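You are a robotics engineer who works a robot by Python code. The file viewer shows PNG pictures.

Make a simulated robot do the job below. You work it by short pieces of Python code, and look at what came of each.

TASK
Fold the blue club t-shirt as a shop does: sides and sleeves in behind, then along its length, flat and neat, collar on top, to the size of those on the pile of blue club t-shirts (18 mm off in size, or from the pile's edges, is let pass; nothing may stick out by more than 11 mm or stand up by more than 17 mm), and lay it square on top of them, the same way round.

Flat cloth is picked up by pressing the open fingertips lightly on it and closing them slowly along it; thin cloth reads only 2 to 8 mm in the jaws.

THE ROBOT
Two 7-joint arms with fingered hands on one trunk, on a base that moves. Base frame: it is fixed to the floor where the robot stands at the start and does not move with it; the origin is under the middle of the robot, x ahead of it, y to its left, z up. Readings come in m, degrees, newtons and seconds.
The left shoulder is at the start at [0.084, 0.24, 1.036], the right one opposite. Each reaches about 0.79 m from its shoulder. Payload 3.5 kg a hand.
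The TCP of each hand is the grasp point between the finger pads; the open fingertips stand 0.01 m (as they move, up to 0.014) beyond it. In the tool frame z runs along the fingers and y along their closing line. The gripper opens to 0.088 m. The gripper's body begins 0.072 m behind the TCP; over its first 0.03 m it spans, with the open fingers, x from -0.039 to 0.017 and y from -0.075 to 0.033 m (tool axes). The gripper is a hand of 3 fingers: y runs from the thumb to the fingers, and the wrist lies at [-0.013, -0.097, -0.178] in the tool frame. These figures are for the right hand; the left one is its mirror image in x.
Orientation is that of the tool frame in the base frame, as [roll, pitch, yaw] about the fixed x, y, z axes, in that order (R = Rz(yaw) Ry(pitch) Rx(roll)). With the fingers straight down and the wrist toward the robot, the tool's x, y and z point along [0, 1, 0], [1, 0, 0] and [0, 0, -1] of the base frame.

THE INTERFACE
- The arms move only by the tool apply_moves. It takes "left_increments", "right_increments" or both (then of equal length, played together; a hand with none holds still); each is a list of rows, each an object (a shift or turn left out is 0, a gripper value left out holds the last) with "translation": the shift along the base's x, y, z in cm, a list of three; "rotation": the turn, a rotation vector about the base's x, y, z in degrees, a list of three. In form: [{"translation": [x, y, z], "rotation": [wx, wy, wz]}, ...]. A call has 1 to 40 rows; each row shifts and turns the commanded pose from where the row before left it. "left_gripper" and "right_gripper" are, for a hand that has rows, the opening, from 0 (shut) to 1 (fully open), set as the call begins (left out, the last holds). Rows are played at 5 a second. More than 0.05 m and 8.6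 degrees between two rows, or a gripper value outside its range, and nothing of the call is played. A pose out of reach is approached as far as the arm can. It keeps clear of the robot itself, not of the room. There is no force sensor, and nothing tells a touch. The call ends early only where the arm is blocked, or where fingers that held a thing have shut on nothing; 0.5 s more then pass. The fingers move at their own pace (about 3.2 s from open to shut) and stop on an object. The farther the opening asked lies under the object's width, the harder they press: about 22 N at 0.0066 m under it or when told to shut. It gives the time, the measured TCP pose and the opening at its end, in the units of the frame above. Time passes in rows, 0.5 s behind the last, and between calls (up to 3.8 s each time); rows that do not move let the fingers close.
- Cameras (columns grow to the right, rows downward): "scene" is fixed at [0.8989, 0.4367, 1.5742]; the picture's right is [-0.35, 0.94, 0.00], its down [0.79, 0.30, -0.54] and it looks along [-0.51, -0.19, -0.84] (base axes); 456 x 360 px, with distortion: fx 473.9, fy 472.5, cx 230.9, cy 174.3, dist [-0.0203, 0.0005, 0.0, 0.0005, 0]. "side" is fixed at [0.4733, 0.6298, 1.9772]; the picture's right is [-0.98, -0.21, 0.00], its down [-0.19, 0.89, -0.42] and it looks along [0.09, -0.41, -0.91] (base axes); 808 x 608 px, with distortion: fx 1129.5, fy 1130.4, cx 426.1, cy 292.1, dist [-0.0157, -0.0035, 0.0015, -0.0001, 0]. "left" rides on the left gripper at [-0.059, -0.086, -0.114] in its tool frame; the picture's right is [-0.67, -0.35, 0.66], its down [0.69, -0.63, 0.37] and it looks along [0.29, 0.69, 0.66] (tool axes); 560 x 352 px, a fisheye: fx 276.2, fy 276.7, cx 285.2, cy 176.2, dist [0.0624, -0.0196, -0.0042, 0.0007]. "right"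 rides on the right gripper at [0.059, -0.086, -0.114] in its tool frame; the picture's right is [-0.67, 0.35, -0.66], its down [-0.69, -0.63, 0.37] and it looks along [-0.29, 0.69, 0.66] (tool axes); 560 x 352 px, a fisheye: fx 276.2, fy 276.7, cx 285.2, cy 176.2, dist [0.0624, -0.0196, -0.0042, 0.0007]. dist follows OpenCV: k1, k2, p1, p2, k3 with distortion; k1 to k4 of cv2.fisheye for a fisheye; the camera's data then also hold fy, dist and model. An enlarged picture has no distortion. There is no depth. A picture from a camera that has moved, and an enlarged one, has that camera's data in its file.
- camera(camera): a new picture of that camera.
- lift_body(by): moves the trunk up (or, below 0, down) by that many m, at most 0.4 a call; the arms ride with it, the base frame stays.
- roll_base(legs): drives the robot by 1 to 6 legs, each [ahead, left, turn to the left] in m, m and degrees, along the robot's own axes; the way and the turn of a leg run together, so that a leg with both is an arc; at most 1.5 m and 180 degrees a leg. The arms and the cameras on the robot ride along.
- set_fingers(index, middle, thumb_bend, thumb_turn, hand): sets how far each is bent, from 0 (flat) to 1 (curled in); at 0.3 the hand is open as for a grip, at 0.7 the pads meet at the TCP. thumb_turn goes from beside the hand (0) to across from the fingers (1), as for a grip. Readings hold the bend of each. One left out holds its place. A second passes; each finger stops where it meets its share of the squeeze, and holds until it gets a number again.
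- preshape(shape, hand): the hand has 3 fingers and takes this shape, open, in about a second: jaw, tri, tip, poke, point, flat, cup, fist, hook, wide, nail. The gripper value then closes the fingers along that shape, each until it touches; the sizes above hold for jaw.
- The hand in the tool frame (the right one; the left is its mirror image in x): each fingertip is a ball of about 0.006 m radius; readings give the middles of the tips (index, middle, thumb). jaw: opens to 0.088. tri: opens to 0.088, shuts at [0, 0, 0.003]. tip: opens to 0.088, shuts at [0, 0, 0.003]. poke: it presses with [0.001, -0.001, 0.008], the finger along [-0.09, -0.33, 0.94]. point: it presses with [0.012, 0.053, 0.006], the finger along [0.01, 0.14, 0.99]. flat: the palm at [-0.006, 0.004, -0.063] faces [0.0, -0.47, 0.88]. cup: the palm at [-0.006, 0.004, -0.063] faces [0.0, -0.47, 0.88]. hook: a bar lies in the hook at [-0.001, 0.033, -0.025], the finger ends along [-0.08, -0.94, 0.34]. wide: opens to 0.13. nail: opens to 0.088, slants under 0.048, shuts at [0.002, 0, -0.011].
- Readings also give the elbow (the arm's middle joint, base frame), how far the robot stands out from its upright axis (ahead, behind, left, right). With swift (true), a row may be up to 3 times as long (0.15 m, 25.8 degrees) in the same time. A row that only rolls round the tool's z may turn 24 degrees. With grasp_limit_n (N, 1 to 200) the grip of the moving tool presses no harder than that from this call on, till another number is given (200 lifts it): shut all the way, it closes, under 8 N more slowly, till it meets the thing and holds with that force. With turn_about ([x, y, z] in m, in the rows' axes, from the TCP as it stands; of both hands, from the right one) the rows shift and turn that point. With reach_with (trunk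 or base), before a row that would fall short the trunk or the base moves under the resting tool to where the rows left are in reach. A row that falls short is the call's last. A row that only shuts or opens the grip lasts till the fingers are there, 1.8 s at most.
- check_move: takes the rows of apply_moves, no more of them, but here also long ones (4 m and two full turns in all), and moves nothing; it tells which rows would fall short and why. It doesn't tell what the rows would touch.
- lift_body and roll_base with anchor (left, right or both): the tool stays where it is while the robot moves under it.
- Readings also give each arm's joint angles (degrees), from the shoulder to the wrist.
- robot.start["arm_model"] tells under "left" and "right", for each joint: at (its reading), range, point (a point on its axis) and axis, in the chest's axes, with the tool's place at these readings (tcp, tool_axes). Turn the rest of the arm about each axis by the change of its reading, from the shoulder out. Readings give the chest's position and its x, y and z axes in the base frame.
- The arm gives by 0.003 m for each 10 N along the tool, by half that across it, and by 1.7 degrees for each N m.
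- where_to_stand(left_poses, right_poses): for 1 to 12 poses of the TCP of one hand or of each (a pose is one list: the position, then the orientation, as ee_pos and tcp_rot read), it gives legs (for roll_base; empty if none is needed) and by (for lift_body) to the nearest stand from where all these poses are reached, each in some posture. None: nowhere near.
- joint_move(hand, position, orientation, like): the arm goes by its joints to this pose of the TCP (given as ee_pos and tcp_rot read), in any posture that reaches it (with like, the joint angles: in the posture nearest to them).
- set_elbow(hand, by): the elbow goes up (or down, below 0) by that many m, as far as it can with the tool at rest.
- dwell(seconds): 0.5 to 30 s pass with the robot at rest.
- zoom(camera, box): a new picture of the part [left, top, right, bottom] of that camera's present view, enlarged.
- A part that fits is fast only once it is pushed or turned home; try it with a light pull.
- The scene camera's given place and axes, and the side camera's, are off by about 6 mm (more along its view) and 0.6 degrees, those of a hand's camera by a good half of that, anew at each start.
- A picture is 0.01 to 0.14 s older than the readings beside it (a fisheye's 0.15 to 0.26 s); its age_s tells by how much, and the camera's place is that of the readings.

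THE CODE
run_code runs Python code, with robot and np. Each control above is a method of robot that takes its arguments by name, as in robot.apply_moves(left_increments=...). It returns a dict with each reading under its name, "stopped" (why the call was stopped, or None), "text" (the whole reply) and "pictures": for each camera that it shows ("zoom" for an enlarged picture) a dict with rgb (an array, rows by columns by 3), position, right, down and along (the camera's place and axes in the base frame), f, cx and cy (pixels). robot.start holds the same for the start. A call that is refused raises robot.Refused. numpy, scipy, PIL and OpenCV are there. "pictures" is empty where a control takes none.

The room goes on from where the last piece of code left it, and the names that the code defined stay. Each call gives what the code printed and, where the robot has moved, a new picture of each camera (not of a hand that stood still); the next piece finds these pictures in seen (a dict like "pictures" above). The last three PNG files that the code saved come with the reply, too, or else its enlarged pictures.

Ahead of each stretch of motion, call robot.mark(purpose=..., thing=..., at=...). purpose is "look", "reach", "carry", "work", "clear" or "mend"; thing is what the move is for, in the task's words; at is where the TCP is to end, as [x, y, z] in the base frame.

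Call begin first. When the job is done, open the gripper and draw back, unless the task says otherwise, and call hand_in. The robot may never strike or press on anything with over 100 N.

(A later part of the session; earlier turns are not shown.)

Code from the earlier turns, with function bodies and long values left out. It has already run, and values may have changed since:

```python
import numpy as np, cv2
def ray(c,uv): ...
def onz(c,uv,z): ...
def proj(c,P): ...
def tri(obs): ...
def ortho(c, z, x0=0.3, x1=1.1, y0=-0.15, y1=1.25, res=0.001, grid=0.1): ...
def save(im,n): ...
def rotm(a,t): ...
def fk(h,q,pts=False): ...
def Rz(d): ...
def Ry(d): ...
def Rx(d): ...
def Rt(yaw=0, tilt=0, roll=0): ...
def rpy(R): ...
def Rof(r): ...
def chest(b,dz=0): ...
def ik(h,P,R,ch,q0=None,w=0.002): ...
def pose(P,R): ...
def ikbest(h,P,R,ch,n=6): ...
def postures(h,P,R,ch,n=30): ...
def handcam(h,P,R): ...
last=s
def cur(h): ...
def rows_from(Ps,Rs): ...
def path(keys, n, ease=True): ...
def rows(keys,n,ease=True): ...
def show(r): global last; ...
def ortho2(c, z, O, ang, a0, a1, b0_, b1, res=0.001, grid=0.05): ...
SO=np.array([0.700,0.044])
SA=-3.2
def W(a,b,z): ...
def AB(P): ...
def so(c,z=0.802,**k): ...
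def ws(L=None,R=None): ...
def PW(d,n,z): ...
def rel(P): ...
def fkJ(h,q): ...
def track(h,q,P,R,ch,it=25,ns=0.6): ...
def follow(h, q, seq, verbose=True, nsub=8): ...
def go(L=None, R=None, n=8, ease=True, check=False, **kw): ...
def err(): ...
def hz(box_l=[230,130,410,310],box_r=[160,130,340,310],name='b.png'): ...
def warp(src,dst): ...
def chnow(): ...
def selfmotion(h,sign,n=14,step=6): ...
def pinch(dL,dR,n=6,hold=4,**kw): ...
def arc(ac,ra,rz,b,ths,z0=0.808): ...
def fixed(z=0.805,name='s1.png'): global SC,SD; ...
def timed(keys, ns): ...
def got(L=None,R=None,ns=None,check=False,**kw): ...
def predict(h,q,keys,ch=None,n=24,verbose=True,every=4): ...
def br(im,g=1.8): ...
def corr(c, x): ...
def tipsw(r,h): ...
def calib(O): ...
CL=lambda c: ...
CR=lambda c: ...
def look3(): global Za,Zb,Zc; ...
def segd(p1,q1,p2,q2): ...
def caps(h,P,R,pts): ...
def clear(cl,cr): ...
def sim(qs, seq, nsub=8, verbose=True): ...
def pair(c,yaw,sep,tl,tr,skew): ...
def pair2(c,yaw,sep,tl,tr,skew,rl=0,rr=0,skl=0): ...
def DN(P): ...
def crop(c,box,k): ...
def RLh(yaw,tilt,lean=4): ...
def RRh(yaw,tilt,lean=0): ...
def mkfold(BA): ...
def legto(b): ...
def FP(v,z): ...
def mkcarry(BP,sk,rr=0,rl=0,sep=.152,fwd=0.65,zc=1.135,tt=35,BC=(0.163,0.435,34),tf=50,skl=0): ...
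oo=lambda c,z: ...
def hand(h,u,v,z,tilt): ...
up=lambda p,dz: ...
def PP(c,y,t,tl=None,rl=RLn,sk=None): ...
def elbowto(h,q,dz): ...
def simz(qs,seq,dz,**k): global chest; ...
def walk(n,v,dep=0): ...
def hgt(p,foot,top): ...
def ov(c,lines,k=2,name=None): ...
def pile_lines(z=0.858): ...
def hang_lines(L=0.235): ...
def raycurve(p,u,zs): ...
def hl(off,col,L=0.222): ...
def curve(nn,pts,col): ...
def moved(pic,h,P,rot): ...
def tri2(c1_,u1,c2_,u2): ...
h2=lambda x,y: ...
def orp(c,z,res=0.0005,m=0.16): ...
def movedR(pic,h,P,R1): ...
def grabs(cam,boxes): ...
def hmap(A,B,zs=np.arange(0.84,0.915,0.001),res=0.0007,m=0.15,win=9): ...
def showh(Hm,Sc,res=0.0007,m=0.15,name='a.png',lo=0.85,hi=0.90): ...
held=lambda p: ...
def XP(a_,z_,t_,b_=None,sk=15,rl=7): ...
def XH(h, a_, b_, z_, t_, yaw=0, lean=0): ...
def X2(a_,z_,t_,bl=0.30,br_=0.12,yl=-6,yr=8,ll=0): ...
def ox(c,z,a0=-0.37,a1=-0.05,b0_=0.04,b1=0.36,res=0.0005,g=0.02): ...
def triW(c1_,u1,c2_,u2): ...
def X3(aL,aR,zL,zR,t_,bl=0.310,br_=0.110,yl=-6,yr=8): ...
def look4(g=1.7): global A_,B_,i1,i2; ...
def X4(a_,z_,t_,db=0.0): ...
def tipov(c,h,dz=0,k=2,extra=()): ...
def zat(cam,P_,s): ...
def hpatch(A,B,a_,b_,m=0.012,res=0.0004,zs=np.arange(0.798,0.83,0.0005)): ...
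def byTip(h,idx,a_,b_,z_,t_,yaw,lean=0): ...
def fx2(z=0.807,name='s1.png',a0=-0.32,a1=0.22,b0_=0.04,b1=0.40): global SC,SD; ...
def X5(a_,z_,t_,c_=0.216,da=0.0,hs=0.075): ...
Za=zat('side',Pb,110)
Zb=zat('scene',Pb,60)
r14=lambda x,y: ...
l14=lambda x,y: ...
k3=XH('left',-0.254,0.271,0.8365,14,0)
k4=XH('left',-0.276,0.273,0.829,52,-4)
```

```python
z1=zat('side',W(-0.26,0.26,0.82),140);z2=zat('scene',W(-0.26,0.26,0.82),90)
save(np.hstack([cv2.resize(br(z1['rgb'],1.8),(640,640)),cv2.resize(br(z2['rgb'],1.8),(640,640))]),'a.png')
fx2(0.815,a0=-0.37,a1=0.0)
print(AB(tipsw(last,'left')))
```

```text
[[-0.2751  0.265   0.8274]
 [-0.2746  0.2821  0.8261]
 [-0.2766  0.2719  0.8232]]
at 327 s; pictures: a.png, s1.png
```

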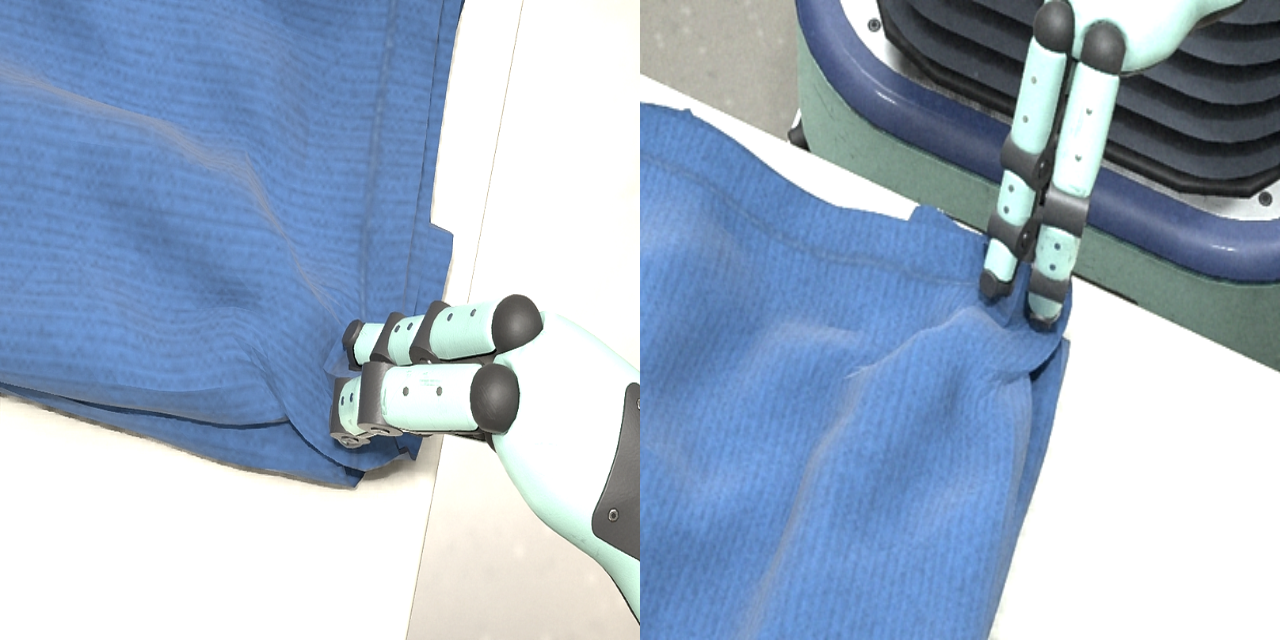

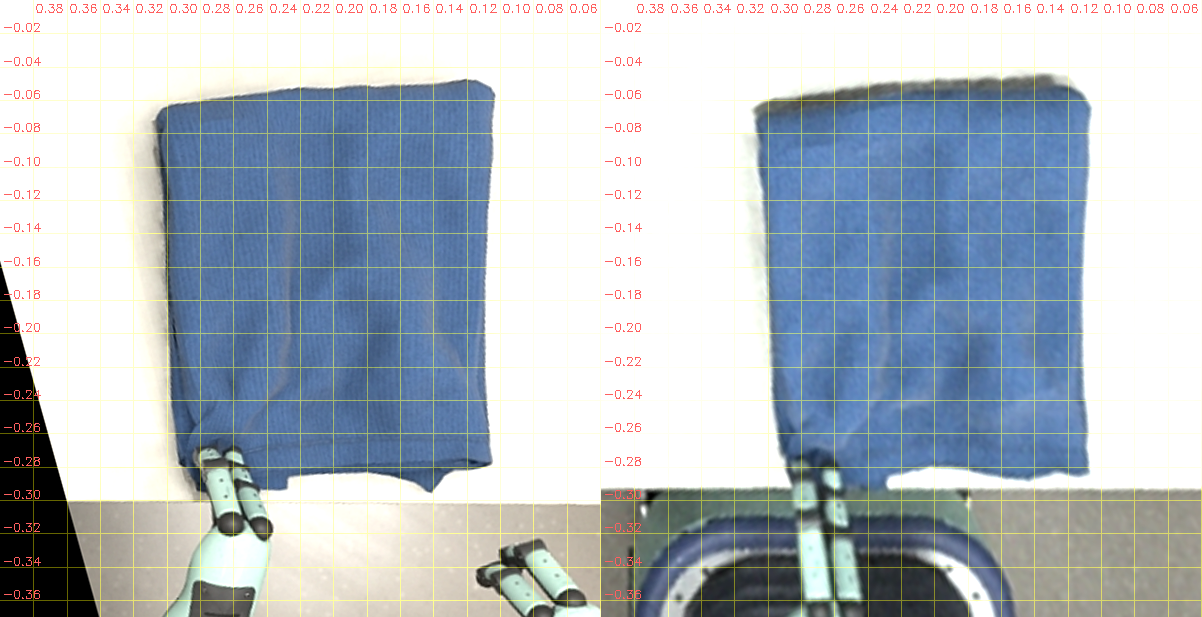

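```python
import linecache,re
print(go.__code__.co_filename, X5.__code__.co_filename)
ks=[k for k in linecache.cache.keys() if not k.startswith('/')]
print(len(ks),ks[:5],ks[-5:])
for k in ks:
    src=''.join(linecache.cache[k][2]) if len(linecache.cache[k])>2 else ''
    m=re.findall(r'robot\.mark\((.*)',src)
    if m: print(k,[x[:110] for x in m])
```

```text
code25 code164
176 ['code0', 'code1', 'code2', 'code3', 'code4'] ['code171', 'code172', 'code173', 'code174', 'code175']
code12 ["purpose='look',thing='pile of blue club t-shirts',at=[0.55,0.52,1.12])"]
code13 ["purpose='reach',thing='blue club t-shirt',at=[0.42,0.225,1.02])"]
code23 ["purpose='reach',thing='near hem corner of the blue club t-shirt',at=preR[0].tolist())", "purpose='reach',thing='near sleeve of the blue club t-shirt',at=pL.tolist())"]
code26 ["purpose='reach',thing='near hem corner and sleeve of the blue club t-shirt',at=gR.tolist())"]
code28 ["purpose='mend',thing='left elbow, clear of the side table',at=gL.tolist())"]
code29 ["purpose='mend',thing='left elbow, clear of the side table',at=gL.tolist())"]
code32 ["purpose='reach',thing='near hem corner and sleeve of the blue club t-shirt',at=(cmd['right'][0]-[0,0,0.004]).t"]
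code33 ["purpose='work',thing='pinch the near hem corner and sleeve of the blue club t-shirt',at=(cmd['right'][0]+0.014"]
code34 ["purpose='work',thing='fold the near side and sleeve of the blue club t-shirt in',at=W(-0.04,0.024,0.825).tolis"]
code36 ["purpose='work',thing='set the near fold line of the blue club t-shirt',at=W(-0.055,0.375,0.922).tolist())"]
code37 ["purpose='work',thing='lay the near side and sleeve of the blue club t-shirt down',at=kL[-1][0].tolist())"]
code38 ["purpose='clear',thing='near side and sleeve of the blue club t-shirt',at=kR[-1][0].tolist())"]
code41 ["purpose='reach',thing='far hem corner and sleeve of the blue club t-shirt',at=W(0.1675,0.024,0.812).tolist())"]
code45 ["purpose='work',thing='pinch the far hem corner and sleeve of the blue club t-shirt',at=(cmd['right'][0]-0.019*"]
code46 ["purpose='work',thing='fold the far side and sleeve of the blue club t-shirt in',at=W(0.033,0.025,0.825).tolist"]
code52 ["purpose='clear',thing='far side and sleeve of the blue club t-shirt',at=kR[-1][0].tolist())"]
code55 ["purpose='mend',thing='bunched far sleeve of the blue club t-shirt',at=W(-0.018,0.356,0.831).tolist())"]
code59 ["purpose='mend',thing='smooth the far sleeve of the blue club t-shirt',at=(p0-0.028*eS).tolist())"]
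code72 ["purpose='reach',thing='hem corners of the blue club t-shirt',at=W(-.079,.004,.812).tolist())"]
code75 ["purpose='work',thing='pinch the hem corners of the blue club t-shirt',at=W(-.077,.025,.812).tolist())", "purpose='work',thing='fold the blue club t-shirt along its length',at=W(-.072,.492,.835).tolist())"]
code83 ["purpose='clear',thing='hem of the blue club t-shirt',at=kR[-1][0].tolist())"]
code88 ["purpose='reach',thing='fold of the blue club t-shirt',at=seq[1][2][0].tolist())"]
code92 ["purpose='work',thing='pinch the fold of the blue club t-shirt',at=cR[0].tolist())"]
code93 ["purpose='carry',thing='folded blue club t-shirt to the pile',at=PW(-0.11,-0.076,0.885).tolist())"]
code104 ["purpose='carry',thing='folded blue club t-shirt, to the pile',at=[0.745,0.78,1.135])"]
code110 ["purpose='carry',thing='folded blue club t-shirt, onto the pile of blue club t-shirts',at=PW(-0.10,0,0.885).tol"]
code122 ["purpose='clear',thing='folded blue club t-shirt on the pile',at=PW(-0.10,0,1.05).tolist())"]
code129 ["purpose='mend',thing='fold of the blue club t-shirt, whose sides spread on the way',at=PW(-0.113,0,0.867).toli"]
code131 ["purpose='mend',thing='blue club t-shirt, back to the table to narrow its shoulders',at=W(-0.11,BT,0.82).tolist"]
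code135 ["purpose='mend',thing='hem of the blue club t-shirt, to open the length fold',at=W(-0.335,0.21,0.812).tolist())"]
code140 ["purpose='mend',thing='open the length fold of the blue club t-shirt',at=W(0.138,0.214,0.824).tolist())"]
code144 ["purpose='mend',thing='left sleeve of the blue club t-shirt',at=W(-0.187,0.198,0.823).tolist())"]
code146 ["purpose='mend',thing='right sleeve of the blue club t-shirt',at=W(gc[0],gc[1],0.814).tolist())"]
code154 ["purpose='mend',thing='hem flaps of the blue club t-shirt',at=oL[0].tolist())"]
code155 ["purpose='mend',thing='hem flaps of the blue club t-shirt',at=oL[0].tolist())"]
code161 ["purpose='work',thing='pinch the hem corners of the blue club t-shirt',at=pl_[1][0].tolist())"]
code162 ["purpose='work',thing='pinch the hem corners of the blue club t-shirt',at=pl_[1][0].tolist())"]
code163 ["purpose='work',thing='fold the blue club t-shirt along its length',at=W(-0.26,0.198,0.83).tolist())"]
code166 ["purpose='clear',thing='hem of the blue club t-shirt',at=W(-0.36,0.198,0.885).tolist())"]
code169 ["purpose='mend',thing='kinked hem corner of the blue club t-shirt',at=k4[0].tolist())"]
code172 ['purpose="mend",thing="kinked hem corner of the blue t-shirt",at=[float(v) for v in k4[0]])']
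at 327 s; pictures: none, as the robot has not moved
```

```python
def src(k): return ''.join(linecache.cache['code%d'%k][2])
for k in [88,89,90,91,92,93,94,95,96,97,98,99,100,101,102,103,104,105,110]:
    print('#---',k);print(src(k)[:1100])
```

```text
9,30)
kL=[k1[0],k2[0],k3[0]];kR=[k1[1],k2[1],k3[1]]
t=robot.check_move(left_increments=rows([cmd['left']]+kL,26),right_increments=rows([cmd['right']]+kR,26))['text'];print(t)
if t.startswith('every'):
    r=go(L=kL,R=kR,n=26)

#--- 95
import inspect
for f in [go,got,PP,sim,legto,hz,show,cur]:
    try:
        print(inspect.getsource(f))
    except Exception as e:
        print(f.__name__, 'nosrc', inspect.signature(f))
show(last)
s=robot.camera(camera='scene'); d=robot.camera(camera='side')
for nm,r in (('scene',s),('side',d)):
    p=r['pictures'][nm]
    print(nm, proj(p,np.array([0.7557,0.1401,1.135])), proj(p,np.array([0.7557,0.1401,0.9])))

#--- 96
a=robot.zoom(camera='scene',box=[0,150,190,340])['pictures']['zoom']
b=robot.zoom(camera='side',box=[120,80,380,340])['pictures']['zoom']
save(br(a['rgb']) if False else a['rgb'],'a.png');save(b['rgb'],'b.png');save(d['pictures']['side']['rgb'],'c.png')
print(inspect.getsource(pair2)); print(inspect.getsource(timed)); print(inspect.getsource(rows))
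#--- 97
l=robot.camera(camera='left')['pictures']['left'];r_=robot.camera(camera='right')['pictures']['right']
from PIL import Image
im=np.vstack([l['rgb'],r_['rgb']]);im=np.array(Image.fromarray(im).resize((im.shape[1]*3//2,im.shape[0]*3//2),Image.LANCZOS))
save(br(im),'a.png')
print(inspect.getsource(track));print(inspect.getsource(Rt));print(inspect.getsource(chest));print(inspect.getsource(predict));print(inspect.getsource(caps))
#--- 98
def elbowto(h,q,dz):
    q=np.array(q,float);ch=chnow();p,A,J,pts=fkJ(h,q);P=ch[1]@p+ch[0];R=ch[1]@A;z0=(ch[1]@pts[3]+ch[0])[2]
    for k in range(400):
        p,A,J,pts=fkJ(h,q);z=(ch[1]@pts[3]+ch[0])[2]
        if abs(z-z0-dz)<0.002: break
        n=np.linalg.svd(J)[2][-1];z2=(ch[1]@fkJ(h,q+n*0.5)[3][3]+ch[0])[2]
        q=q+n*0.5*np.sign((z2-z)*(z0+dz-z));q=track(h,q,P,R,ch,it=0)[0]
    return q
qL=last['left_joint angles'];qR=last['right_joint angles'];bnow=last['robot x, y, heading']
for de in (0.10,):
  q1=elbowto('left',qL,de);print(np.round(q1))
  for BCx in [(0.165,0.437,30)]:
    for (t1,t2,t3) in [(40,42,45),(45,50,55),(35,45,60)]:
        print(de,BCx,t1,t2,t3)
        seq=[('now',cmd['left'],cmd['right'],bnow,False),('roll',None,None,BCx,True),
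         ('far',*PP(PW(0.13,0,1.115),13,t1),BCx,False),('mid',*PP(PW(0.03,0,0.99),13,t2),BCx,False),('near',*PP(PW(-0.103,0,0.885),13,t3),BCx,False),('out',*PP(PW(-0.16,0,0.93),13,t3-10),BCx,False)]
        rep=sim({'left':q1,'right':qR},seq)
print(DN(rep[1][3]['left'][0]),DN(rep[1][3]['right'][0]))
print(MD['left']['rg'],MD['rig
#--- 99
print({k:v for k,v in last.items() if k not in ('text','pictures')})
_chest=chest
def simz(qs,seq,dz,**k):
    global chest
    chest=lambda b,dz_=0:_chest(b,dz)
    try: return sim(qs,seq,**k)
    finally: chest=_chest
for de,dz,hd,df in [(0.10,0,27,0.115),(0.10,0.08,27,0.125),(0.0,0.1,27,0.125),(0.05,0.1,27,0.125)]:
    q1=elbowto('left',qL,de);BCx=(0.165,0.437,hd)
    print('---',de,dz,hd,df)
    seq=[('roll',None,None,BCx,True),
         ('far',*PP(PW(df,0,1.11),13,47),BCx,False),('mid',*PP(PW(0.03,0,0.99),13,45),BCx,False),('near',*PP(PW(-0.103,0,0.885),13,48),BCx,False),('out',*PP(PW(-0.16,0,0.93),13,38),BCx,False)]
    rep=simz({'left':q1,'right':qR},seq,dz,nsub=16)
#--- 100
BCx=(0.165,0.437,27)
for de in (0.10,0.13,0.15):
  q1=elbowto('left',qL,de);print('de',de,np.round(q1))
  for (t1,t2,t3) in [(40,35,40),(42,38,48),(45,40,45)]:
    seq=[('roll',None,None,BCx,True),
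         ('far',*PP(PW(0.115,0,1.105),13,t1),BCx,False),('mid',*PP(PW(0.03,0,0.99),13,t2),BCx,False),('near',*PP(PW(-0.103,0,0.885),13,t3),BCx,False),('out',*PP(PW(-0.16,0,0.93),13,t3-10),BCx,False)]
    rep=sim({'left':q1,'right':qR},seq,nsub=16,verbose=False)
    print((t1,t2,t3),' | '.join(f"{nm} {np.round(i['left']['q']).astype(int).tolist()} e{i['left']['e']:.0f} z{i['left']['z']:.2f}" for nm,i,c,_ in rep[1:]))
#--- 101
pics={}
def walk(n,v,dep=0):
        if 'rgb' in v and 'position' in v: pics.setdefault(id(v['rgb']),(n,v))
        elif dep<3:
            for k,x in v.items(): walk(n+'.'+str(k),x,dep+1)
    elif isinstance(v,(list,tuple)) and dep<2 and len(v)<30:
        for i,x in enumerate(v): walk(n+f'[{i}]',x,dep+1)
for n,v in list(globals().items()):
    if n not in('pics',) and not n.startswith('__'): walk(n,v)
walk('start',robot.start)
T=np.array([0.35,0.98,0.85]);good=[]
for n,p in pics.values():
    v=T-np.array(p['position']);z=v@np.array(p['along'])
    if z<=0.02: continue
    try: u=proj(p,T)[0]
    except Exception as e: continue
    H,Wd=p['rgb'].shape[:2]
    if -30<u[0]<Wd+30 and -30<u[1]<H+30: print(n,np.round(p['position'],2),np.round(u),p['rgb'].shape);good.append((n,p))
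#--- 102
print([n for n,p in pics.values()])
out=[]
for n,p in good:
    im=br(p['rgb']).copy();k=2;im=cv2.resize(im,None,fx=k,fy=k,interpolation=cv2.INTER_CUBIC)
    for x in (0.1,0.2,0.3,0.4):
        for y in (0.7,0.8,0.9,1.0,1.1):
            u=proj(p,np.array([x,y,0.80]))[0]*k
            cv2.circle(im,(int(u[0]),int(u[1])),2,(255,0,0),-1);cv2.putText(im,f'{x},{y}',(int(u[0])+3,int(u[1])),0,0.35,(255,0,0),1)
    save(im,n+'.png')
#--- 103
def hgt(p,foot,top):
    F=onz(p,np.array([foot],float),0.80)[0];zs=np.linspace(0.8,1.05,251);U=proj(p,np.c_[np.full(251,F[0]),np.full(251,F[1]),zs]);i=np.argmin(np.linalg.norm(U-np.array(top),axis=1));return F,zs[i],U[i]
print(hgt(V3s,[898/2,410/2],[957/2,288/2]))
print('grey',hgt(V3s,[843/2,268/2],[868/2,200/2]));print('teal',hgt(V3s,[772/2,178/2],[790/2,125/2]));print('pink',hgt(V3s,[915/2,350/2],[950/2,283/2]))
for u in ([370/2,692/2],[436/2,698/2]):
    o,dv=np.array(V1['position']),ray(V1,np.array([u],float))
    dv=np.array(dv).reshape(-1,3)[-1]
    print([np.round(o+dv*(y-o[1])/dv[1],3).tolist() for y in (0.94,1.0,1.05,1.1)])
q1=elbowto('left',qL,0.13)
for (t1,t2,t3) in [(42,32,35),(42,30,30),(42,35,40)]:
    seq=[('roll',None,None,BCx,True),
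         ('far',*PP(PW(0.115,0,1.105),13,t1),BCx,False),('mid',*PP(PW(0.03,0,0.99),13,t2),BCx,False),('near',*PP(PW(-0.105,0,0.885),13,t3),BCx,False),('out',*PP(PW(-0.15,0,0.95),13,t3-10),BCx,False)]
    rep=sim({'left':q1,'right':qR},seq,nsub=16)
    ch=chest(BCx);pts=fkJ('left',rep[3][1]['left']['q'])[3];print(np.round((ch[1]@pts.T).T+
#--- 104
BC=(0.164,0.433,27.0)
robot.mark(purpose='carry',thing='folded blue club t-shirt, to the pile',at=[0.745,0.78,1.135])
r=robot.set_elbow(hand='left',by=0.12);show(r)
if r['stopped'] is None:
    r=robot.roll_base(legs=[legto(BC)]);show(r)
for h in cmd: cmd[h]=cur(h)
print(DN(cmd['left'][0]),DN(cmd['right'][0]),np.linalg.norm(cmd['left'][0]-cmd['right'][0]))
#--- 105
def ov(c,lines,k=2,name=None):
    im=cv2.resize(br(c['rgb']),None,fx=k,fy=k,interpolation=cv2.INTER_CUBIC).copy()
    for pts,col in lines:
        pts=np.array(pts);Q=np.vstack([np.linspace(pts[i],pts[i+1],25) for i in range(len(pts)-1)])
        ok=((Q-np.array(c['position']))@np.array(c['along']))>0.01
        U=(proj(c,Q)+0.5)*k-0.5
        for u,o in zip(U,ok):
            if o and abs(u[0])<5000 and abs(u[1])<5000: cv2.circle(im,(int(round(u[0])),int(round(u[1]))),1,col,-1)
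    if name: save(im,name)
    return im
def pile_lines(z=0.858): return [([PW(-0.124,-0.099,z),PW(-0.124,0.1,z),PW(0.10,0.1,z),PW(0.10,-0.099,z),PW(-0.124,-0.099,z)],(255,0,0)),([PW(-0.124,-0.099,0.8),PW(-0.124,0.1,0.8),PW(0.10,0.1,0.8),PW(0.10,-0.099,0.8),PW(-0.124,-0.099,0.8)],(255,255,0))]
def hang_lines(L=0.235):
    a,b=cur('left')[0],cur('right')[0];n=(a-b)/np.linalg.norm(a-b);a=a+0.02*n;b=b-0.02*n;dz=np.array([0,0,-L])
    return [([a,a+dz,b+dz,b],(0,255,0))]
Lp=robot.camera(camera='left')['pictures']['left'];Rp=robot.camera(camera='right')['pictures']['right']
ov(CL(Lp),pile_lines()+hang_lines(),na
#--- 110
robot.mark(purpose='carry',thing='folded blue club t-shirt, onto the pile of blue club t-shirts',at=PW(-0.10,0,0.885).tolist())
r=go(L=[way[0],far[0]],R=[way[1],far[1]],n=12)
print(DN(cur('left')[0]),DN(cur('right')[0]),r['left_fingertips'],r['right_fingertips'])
at 327 s; pictures: none, as the robot has not moved
```

```python
Lz=CL(robot.zoom(camera='left',box=[290,10,560,280])['pictures']['zoom'])
print(AB(Lz['position']),Lz['rgb'].shape)
lines=[]
for a_,col in ((-0.18,(255,0,0)),):
    for z_ in (0.82,0.83,0.84,0.85):
        lines.append(([W(a_,0.10,z_),W(a_,0.30,z_)],col))
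    for b_ in np.arange(0.10,0.301,0.04): lines.append(([W(a_,b_,0.8),W(a_,b_,0.85)],(255,255,0)))
ov(Lz,lines,name='a.png');ov(Lz,[],name='b.png')
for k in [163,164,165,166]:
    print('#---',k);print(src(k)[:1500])
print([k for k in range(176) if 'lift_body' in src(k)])
```

```text
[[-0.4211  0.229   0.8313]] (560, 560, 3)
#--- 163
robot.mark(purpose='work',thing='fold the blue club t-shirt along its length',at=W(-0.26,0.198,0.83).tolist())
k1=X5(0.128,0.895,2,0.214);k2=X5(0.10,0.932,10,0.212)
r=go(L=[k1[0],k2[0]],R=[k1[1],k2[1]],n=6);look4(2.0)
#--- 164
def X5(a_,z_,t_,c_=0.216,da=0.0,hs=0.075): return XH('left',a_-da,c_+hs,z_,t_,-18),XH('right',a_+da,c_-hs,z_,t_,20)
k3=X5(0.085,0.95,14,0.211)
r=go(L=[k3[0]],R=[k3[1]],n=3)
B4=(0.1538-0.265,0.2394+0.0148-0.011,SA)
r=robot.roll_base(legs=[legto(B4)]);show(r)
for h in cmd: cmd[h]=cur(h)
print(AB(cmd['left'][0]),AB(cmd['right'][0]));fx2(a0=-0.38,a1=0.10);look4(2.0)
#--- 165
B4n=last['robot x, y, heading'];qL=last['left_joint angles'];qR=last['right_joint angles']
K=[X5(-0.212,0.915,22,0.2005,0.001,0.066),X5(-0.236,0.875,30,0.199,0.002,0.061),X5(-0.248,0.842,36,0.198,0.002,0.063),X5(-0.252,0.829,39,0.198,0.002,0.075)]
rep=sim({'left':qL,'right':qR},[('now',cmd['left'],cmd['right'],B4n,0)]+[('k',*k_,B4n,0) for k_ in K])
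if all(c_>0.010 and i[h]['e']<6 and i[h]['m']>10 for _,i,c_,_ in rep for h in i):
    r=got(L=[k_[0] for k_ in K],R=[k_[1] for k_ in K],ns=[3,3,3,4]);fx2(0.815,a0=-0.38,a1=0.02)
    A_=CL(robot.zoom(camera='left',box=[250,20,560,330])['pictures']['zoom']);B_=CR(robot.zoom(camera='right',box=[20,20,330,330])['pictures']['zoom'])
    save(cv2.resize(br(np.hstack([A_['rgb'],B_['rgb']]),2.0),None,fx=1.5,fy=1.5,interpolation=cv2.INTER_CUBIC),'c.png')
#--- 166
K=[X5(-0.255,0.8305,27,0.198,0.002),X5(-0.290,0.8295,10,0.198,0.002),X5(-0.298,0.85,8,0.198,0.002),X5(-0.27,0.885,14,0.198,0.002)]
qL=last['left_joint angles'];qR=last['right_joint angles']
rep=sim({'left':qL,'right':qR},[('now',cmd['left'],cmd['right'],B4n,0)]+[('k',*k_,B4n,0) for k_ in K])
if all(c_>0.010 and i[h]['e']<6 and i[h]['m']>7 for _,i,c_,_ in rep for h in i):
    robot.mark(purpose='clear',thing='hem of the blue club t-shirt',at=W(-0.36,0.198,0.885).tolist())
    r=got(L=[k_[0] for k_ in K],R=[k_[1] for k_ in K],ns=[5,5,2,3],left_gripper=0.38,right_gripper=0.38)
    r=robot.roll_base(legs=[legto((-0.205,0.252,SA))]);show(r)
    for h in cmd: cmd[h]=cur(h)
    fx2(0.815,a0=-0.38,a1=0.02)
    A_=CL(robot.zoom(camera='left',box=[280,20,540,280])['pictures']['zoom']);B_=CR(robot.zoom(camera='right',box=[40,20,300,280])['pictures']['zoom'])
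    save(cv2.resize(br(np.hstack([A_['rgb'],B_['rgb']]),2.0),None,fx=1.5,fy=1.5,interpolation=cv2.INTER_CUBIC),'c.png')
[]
at 327 s; pictures: a.png, b.png
```

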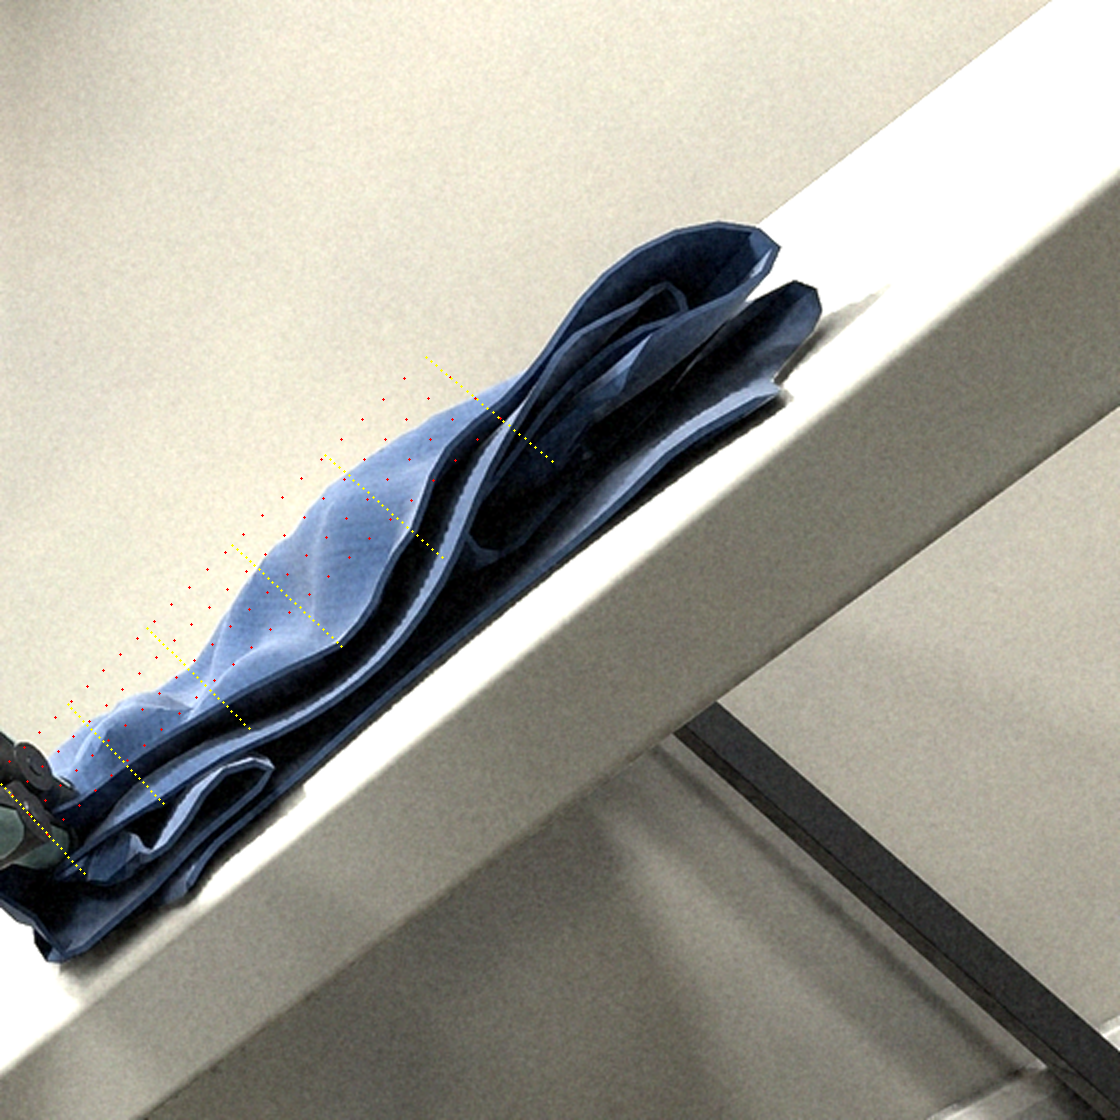

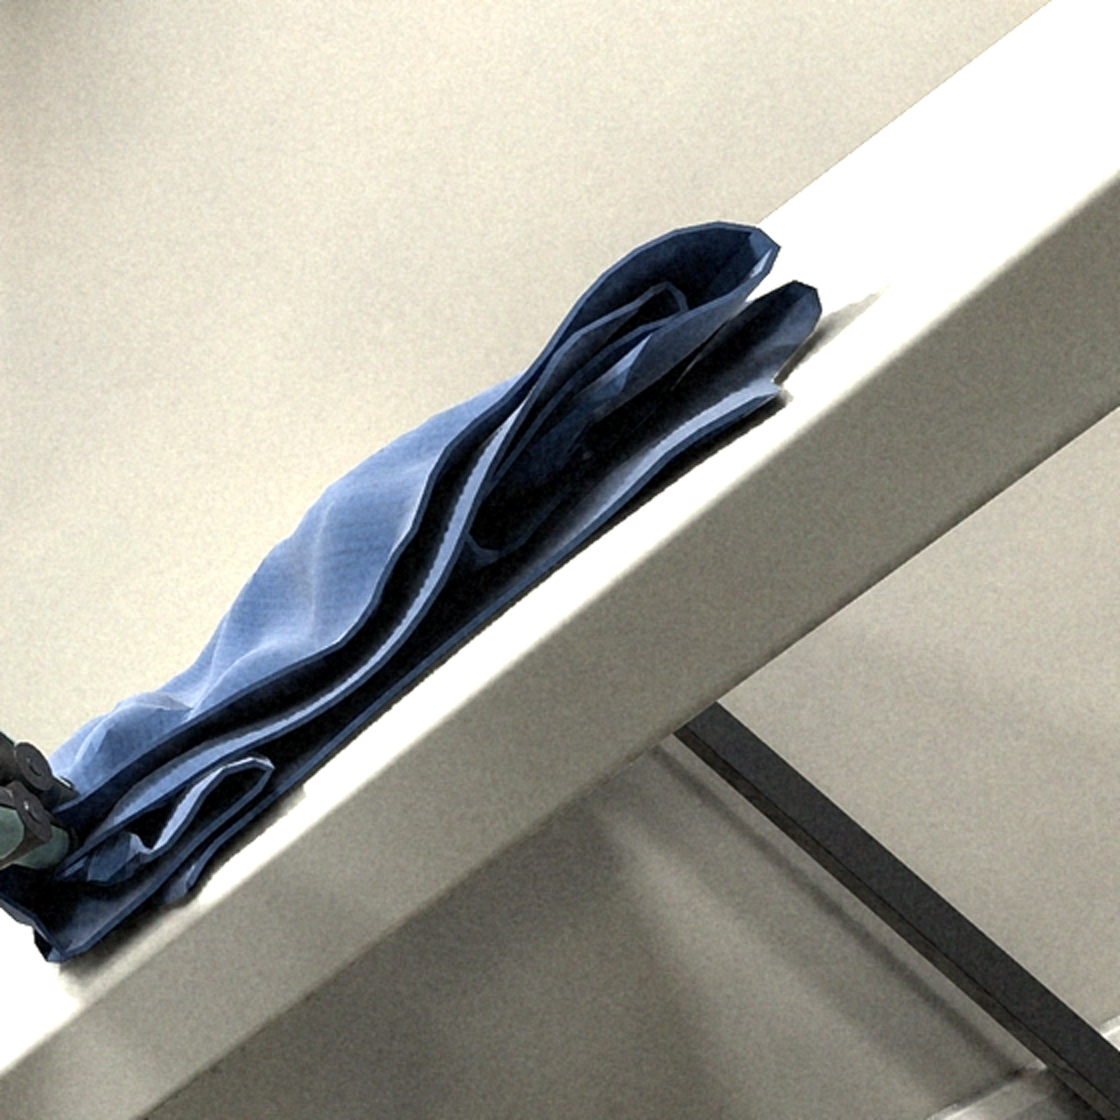

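```python
pics={}
for n_,v_ in list(globals().items()):
    if n_ not in('pics',) and not n_.startswith('__'): walk(n_,v_)
for n_,p_ in pics.values():
    print(n_,np.round(AB(p_['position'])[0],3),p_['rgb'].shape[:2],round(p_['f']))
import os,glob,time
print([(f,int(time.time()-os.path.getmtime(f))) for f in glob.glob('*.png')])
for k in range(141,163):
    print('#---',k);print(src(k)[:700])
```

```text
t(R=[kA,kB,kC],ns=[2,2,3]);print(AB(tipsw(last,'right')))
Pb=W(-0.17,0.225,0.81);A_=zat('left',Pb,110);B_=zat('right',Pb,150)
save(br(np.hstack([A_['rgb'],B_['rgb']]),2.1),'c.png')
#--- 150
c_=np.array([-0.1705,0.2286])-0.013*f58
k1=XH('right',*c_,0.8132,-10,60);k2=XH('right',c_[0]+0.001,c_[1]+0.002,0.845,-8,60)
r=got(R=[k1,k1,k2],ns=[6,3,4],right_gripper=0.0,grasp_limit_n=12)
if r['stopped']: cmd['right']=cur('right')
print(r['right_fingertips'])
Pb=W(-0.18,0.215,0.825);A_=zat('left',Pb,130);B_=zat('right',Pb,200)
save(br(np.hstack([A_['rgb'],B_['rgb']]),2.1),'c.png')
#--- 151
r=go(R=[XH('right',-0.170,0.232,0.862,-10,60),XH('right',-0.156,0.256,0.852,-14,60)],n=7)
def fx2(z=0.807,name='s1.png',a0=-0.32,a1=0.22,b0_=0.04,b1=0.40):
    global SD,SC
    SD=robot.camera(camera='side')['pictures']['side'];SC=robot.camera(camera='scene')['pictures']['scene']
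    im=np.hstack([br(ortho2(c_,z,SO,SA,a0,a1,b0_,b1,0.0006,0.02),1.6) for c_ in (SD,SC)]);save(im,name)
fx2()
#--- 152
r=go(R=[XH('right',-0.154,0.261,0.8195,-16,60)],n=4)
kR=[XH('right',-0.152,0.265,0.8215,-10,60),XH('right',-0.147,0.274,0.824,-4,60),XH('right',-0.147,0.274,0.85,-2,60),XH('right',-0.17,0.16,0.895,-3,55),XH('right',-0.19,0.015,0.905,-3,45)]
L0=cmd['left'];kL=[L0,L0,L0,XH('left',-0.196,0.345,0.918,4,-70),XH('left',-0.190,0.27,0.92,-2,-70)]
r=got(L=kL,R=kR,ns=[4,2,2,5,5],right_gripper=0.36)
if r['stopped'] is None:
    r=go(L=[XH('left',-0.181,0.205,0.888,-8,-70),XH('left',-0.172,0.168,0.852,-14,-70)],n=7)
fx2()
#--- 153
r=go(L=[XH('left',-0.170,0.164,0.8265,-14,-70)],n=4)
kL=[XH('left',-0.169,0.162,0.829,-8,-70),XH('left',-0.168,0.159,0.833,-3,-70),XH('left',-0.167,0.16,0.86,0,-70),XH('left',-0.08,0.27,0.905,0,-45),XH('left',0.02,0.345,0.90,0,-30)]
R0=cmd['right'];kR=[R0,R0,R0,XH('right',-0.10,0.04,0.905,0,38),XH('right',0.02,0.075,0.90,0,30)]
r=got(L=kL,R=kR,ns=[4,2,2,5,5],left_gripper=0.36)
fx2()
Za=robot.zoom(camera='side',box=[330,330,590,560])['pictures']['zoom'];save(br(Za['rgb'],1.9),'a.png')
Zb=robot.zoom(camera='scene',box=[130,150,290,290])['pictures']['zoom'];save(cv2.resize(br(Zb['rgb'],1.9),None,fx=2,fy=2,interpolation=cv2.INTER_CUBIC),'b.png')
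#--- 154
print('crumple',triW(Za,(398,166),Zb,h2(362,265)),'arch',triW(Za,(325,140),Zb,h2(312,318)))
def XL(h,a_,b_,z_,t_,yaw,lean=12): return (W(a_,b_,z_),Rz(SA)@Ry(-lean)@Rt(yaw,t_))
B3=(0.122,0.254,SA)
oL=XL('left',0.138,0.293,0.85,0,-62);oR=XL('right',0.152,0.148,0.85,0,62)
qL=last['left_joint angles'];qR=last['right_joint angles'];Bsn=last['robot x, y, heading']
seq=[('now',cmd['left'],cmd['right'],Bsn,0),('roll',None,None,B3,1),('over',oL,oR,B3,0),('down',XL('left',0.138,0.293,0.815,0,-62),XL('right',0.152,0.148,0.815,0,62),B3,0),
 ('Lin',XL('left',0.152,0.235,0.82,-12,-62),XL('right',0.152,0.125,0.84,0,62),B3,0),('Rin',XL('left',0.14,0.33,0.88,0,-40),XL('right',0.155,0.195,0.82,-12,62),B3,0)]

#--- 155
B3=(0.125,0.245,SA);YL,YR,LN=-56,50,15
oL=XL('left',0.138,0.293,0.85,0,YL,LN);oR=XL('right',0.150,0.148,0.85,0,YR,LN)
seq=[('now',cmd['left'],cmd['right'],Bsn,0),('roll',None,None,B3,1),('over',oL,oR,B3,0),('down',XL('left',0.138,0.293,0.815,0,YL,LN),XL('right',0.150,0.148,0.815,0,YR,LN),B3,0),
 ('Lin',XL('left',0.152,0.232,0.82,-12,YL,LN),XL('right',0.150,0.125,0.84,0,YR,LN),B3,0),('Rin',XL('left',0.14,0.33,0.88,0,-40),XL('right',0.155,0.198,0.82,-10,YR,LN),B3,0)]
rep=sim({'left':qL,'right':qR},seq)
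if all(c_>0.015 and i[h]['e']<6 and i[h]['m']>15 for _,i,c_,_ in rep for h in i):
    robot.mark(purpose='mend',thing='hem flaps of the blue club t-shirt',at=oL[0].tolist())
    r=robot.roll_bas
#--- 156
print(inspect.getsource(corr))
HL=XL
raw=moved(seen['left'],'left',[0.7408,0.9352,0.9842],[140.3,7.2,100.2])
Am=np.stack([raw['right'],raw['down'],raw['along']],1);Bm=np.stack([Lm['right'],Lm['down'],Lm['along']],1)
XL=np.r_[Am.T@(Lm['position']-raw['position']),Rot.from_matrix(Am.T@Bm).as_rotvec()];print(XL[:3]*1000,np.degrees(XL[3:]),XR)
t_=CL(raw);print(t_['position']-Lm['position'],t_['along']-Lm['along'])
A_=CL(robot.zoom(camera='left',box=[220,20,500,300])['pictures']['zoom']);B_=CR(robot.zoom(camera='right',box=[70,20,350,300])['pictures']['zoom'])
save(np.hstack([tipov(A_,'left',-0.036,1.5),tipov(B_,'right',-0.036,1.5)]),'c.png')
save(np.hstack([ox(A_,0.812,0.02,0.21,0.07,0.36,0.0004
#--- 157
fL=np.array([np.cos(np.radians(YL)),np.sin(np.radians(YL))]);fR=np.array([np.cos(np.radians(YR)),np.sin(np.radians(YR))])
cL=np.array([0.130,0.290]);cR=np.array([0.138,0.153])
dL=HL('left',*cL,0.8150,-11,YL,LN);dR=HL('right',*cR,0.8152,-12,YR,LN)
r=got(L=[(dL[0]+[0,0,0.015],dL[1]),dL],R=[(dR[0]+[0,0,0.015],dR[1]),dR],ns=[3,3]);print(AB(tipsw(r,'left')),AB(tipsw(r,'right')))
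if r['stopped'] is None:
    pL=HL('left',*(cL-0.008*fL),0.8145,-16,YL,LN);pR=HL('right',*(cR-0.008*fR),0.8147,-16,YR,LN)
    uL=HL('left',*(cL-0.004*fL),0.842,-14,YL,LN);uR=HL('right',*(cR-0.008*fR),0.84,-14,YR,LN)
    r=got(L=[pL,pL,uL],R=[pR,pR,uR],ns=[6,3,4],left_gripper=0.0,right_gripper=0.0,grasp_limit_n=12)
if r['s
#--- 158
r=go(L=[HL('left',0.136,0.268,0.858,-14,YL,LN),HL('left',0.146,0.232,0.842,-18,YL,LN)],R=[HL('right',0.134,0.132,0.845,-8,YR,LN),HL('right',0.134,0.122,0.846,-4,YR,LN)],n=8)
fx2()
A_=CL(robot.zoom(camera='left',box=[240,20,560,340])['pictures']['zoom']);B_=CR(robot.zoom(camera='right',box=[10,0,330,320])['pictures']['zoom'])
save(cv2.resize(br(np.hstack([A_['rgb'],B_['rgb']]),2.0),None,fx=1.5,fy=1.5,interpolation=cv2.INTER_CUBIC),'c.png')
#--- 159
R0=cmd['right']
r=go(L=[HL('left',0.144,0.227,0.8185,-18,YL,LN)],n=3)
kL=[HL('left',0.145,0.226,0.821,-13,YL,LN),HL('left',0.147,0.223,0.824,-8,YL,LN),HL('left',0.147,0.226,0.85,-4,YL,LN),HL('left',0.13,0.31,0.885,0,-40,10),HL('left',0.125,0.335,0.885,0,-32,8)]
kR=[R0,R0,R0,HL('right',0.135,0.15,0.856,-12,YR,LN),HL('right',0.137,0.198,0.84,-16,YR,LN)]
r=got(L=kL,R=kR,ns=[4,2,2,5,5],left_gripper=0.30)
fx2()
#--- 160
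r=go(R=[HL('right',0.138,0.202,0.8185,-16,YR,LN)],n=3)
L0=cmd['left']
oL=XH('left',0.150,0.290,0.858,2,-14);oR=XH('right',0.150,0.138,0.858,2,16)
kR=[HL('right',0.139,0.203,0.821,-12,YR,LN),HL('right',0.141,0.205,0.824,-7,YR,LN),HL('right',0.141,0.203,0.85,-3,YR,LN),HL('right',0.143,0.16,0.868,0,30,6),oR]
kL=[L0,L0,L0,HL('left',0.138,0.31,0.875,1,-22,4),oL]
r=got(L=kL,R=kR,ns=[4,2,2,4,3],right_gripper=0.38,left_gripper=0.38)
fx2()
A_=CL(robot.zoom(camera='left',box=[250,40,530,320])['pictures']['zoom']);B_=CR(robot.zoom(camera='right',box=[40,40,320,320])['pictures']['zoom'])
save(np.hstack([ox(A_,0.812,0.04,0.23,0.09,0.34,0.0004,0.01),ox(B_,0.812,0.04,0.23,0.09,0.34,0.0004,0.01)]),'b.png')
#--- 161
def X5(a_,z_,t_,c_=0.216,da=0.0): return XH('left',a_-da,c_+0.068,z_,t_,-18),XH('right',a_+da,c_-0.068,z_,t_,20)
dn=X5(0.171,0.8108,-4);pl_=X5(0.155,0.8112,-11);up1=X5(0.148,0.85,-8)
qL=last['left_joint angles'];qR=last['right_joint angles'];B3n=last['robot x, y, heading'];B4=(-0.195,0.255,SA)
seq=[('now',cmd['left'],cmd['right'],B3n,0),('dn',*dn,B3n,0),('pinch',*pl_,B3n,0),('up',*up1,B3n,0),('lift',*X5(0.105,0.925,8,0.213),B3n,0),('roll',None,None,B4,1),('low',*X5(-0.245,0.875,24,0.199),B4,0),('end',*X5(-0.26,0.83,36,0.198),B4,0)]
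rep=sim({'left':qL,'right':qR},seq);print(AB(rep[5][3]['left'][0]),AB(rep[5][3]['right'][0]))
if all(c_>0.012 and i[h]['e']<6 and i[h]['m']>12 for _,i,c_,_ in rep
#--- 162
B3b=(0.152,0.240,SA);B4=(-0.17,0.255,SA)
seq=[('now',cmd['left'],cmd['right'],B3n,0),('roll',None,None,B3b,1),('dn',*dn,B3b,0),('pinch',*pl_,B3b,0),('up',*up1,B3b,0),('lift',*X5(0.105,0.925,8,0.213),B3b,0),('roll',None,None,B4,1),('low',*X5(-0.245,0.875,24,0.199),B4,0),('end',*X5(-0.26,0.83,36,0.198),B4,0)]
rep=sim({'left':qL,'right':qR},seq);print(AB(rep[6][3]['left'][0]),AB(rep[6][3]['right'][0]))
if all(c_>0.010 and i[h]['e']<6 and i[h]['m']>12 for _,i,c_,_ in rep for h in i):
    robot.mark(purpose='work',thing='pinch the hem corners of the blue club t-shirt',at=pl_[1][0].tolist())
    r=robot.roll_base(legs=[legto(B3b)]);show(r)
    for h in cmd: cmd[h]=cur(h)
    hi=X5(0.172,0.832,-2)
at 327 s; pictures: none, as the robot has not moved
```

```python
save(cv2.resize(br(Za['rgb'],1.9),None,fx=1.5,fy=1.5,interpolation=cv2.INTER_CUBIC),'a.png')
save(cv2.resize(br(Zb['rgb'],1.9),None,fx=2.5,fy=2.5,interpolation=cv2.INTER_CUBIC),'b.png')
save(np.hstack([br(ortho2(c_,0.815,SO,SA,-0.32,0.0,0.08,0.32,0.0004,0.02),1.9) for c_ in (Za,Zb)]),'c.png')
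print(' | '.join(f"{n_} {np.round(AB(p_['position'])[0],2).tolist()}" for n_,p_ in pics.values()))
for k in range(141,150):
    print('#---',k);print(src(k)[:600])
```

```text
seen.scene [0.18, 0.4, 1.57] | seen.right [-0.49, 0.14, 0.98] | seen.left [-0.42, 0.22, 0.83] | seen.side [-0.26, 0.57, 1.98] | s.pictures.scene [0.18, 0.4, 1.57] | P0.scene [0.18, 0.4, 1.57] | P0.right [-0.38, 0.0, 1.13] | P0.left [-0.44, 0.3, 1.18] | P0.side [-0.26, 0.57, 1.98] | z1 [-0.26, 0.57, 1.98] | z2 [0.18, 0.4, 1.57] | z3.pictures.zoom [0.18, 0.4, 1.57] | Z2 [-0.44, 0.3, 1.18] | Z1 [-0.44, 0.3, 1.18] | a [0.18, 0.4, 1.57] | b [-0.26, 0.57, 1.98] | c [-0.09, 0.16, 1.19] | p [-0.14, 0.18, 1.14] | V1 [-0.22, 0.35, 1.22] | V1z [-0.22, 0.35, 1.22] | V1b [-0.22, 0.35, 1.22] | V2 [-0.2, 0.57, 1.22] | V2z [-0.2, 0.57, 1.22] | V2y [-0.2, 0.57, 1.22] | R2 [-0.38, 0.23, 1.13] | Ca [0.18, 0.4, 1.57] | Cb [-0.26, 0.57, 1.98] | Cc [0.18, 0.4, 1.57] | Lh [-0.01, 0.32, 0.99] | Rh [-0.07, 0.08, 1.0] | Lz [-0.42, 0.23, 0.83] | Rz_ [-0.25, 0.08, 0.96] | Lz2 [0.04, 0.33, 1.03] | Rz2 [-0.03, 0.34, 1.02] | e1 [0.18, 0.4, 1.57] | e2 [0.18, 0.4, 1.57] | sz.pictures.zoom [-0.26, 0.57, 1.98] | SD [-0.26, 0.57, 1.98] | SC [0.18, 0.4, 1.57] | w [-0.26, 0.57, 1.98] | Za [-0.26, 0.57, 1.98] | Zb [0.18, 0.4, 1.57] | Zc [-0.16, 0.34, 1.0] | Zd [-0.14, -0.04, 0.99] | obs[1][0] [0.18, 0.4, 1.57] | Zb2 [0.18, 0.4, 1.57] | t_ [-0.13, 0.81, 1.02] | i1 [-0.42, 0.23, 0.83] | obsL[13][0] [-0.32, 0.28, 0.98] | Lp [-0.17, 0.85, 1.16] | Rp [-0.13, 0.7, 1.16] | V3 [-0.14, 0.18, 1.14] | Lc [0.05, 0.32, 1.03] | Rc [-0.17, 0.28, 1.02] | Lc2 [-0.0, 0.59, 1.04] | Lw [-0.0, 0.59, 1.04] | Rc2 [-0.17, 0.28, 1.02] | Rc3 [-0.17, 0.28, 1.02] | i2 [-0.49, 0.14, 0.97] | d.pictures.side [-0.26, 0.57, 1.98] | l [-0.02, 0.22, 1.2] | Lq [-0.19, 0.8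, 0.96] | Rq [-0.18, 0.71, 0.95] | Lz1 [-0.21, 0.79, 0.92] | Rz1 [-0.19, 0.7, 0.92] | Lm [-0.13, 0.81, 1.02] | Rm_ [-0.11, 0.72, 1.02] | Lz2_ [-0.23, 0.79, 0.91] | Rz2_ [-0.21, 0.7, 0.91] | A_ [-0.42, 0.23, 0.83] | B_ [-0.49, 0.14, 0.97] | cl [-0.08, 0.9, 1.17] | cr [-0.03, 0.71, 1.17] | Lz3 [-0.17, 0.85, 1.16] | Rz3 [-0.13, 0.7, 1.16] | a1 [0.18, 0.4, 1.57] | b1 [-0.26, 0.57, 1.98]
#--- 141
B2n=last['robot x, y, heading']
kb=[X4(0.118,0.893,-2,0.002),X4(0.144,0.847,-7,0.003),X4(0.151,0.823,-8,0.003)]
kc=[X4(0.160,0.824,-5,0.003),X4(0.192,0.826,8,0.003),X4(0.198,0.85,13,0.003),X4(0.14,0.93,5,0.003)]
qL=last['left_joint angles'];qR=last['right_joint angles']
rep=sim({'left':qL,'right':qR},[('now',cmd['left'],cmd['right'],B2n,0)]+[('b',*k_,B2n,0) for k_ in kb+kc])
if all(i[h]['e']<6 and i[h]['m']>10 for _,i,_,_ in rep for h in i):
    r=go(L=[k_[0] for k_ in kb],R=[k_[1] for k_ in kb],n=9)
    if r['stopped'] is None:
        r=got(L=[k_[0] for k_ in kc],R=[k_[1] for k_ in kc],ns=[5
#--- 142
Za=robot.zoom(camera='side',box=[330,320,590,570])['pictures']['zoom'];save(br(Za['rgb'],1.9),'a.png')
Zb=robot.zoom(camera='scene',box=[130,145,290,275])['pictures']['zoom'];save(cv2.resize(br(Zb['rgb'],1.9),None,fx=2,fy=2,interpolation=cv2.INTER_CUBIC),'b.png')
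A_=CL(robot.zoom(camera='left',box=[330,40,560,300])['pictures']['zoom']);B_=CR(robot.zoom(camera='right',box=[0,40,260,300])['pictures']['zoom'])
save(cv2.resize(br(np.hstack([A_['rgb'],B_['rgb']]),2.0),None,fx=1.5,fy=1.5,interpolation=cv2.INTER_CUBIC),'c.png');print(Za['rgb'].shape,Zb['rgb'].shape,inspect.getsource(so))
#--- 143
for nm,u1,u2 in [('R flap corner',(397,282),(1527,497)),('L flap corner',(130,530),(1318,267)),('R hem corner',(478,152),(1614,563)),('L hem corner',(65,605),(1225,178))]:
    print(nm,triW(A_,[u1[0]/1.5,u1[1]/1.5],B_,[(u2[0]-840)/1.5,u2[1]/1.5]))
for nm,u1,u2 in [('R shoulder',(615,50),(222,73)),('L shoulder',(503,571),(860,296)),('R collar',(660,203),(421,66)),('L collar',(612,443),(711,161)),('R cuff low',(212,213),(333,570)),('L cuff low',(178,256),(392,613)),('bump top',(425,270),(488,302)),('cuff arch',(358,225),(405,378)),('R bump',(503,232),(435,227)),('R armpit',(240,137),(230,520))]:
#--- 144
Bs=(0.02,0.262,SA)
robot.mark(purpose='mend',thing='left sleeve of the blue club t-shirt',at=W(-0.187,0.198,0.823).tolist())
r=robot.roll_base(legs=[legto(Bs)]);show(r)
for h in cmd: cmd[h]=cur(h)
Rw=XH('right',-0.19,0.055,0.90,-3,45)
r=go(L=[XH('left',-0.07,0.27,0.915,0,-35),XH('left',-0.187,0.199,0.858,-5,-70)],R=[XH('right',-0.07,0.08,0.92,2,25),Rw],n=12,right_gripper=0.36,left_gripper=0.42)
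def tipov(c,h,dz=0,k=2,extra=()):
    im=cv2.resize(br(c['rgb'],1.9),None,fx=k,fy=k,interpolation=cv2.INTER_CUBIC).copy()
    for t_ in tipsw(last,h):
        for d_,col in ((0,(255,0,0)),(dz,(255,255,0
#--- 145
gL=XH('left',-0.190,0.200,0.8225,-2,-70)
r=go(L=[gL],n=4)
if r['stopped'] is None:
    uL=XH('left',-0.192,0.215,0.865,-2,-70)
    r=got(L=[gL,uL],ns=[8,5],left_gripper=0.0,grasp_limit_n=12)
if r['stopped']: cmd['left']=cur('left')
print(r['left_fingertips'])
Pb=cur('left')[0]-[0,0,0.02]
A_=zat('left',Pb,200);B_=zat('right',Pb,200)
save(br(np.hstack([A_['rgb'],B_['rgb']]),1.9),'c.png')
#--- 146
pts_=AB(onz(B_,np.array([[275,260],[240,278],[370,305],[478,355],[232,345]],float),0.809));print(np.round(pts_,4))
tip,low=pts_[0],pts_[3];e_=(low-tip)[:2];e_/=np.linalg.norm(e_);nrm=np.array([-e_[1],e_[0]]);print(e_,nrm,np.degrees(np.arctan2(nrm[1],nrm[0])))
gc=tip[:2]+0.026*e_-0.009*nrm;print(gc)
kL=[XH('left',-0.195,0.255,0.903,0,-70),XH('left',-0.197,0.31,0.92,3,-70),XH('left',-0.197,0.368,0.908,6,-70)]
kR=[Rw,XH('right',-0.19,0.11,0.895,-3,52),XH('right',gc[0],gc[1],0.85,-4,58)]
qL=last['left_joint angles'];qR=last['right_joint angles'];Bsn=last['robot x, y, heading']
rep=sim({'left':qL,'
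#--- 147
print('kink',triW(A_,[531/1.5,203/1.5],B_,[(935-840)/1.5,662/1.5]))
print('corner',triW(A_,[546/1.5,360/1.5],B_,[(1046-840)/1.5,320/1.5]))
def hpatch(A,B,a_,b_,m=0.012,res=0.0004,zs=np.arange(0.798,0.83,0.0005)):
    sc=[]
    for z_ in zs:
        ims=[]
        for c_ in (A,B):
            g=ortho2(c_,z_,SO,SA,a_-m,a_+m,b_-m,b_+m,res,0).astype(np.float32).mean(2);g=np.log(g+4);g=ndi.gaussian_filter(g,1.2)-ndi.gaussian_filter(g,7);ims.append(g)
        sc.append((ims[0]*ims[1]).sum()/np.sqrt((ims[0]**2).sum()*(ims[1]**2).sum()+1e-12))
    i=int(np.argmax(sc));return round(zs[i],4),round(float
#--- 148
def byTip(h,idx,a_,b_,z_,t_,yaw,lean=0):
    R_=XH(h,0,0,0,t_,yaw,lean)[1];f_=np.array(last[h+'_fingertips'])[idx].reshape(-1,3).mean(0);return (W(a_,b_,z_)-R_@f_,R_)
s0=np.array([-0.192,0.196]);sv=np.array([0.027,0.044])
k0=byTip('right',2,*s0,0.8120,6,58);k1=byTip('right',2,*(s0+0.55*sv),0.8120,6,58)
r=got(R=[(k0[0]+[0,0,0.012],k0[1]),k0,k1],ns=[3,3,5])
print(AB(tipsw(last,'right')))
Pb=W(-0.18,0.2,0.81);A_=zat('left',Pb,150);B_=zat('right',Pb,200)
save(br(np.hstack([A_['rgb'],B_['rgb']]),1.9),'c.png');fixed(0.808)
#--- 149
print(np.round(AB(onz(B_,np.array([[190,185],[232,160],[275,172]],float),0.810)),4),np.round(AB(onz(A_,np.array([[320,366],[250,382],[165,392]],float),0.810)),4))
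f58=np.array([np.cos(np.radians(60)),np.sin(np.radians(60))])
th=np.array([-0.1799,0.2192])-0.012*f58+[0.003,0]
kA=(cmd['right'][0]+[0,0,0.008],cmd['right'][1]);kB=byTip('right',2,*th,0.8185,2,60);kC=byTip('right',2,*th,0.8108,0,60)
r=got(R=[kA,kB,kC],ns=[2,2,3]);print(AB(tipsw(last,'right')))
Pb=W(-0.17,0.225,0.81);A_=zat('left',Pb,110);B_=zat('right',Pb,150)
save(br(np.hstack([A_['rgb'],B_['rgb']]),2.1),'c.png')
at 327 s; pictures: a.png, b.png, c.png
```

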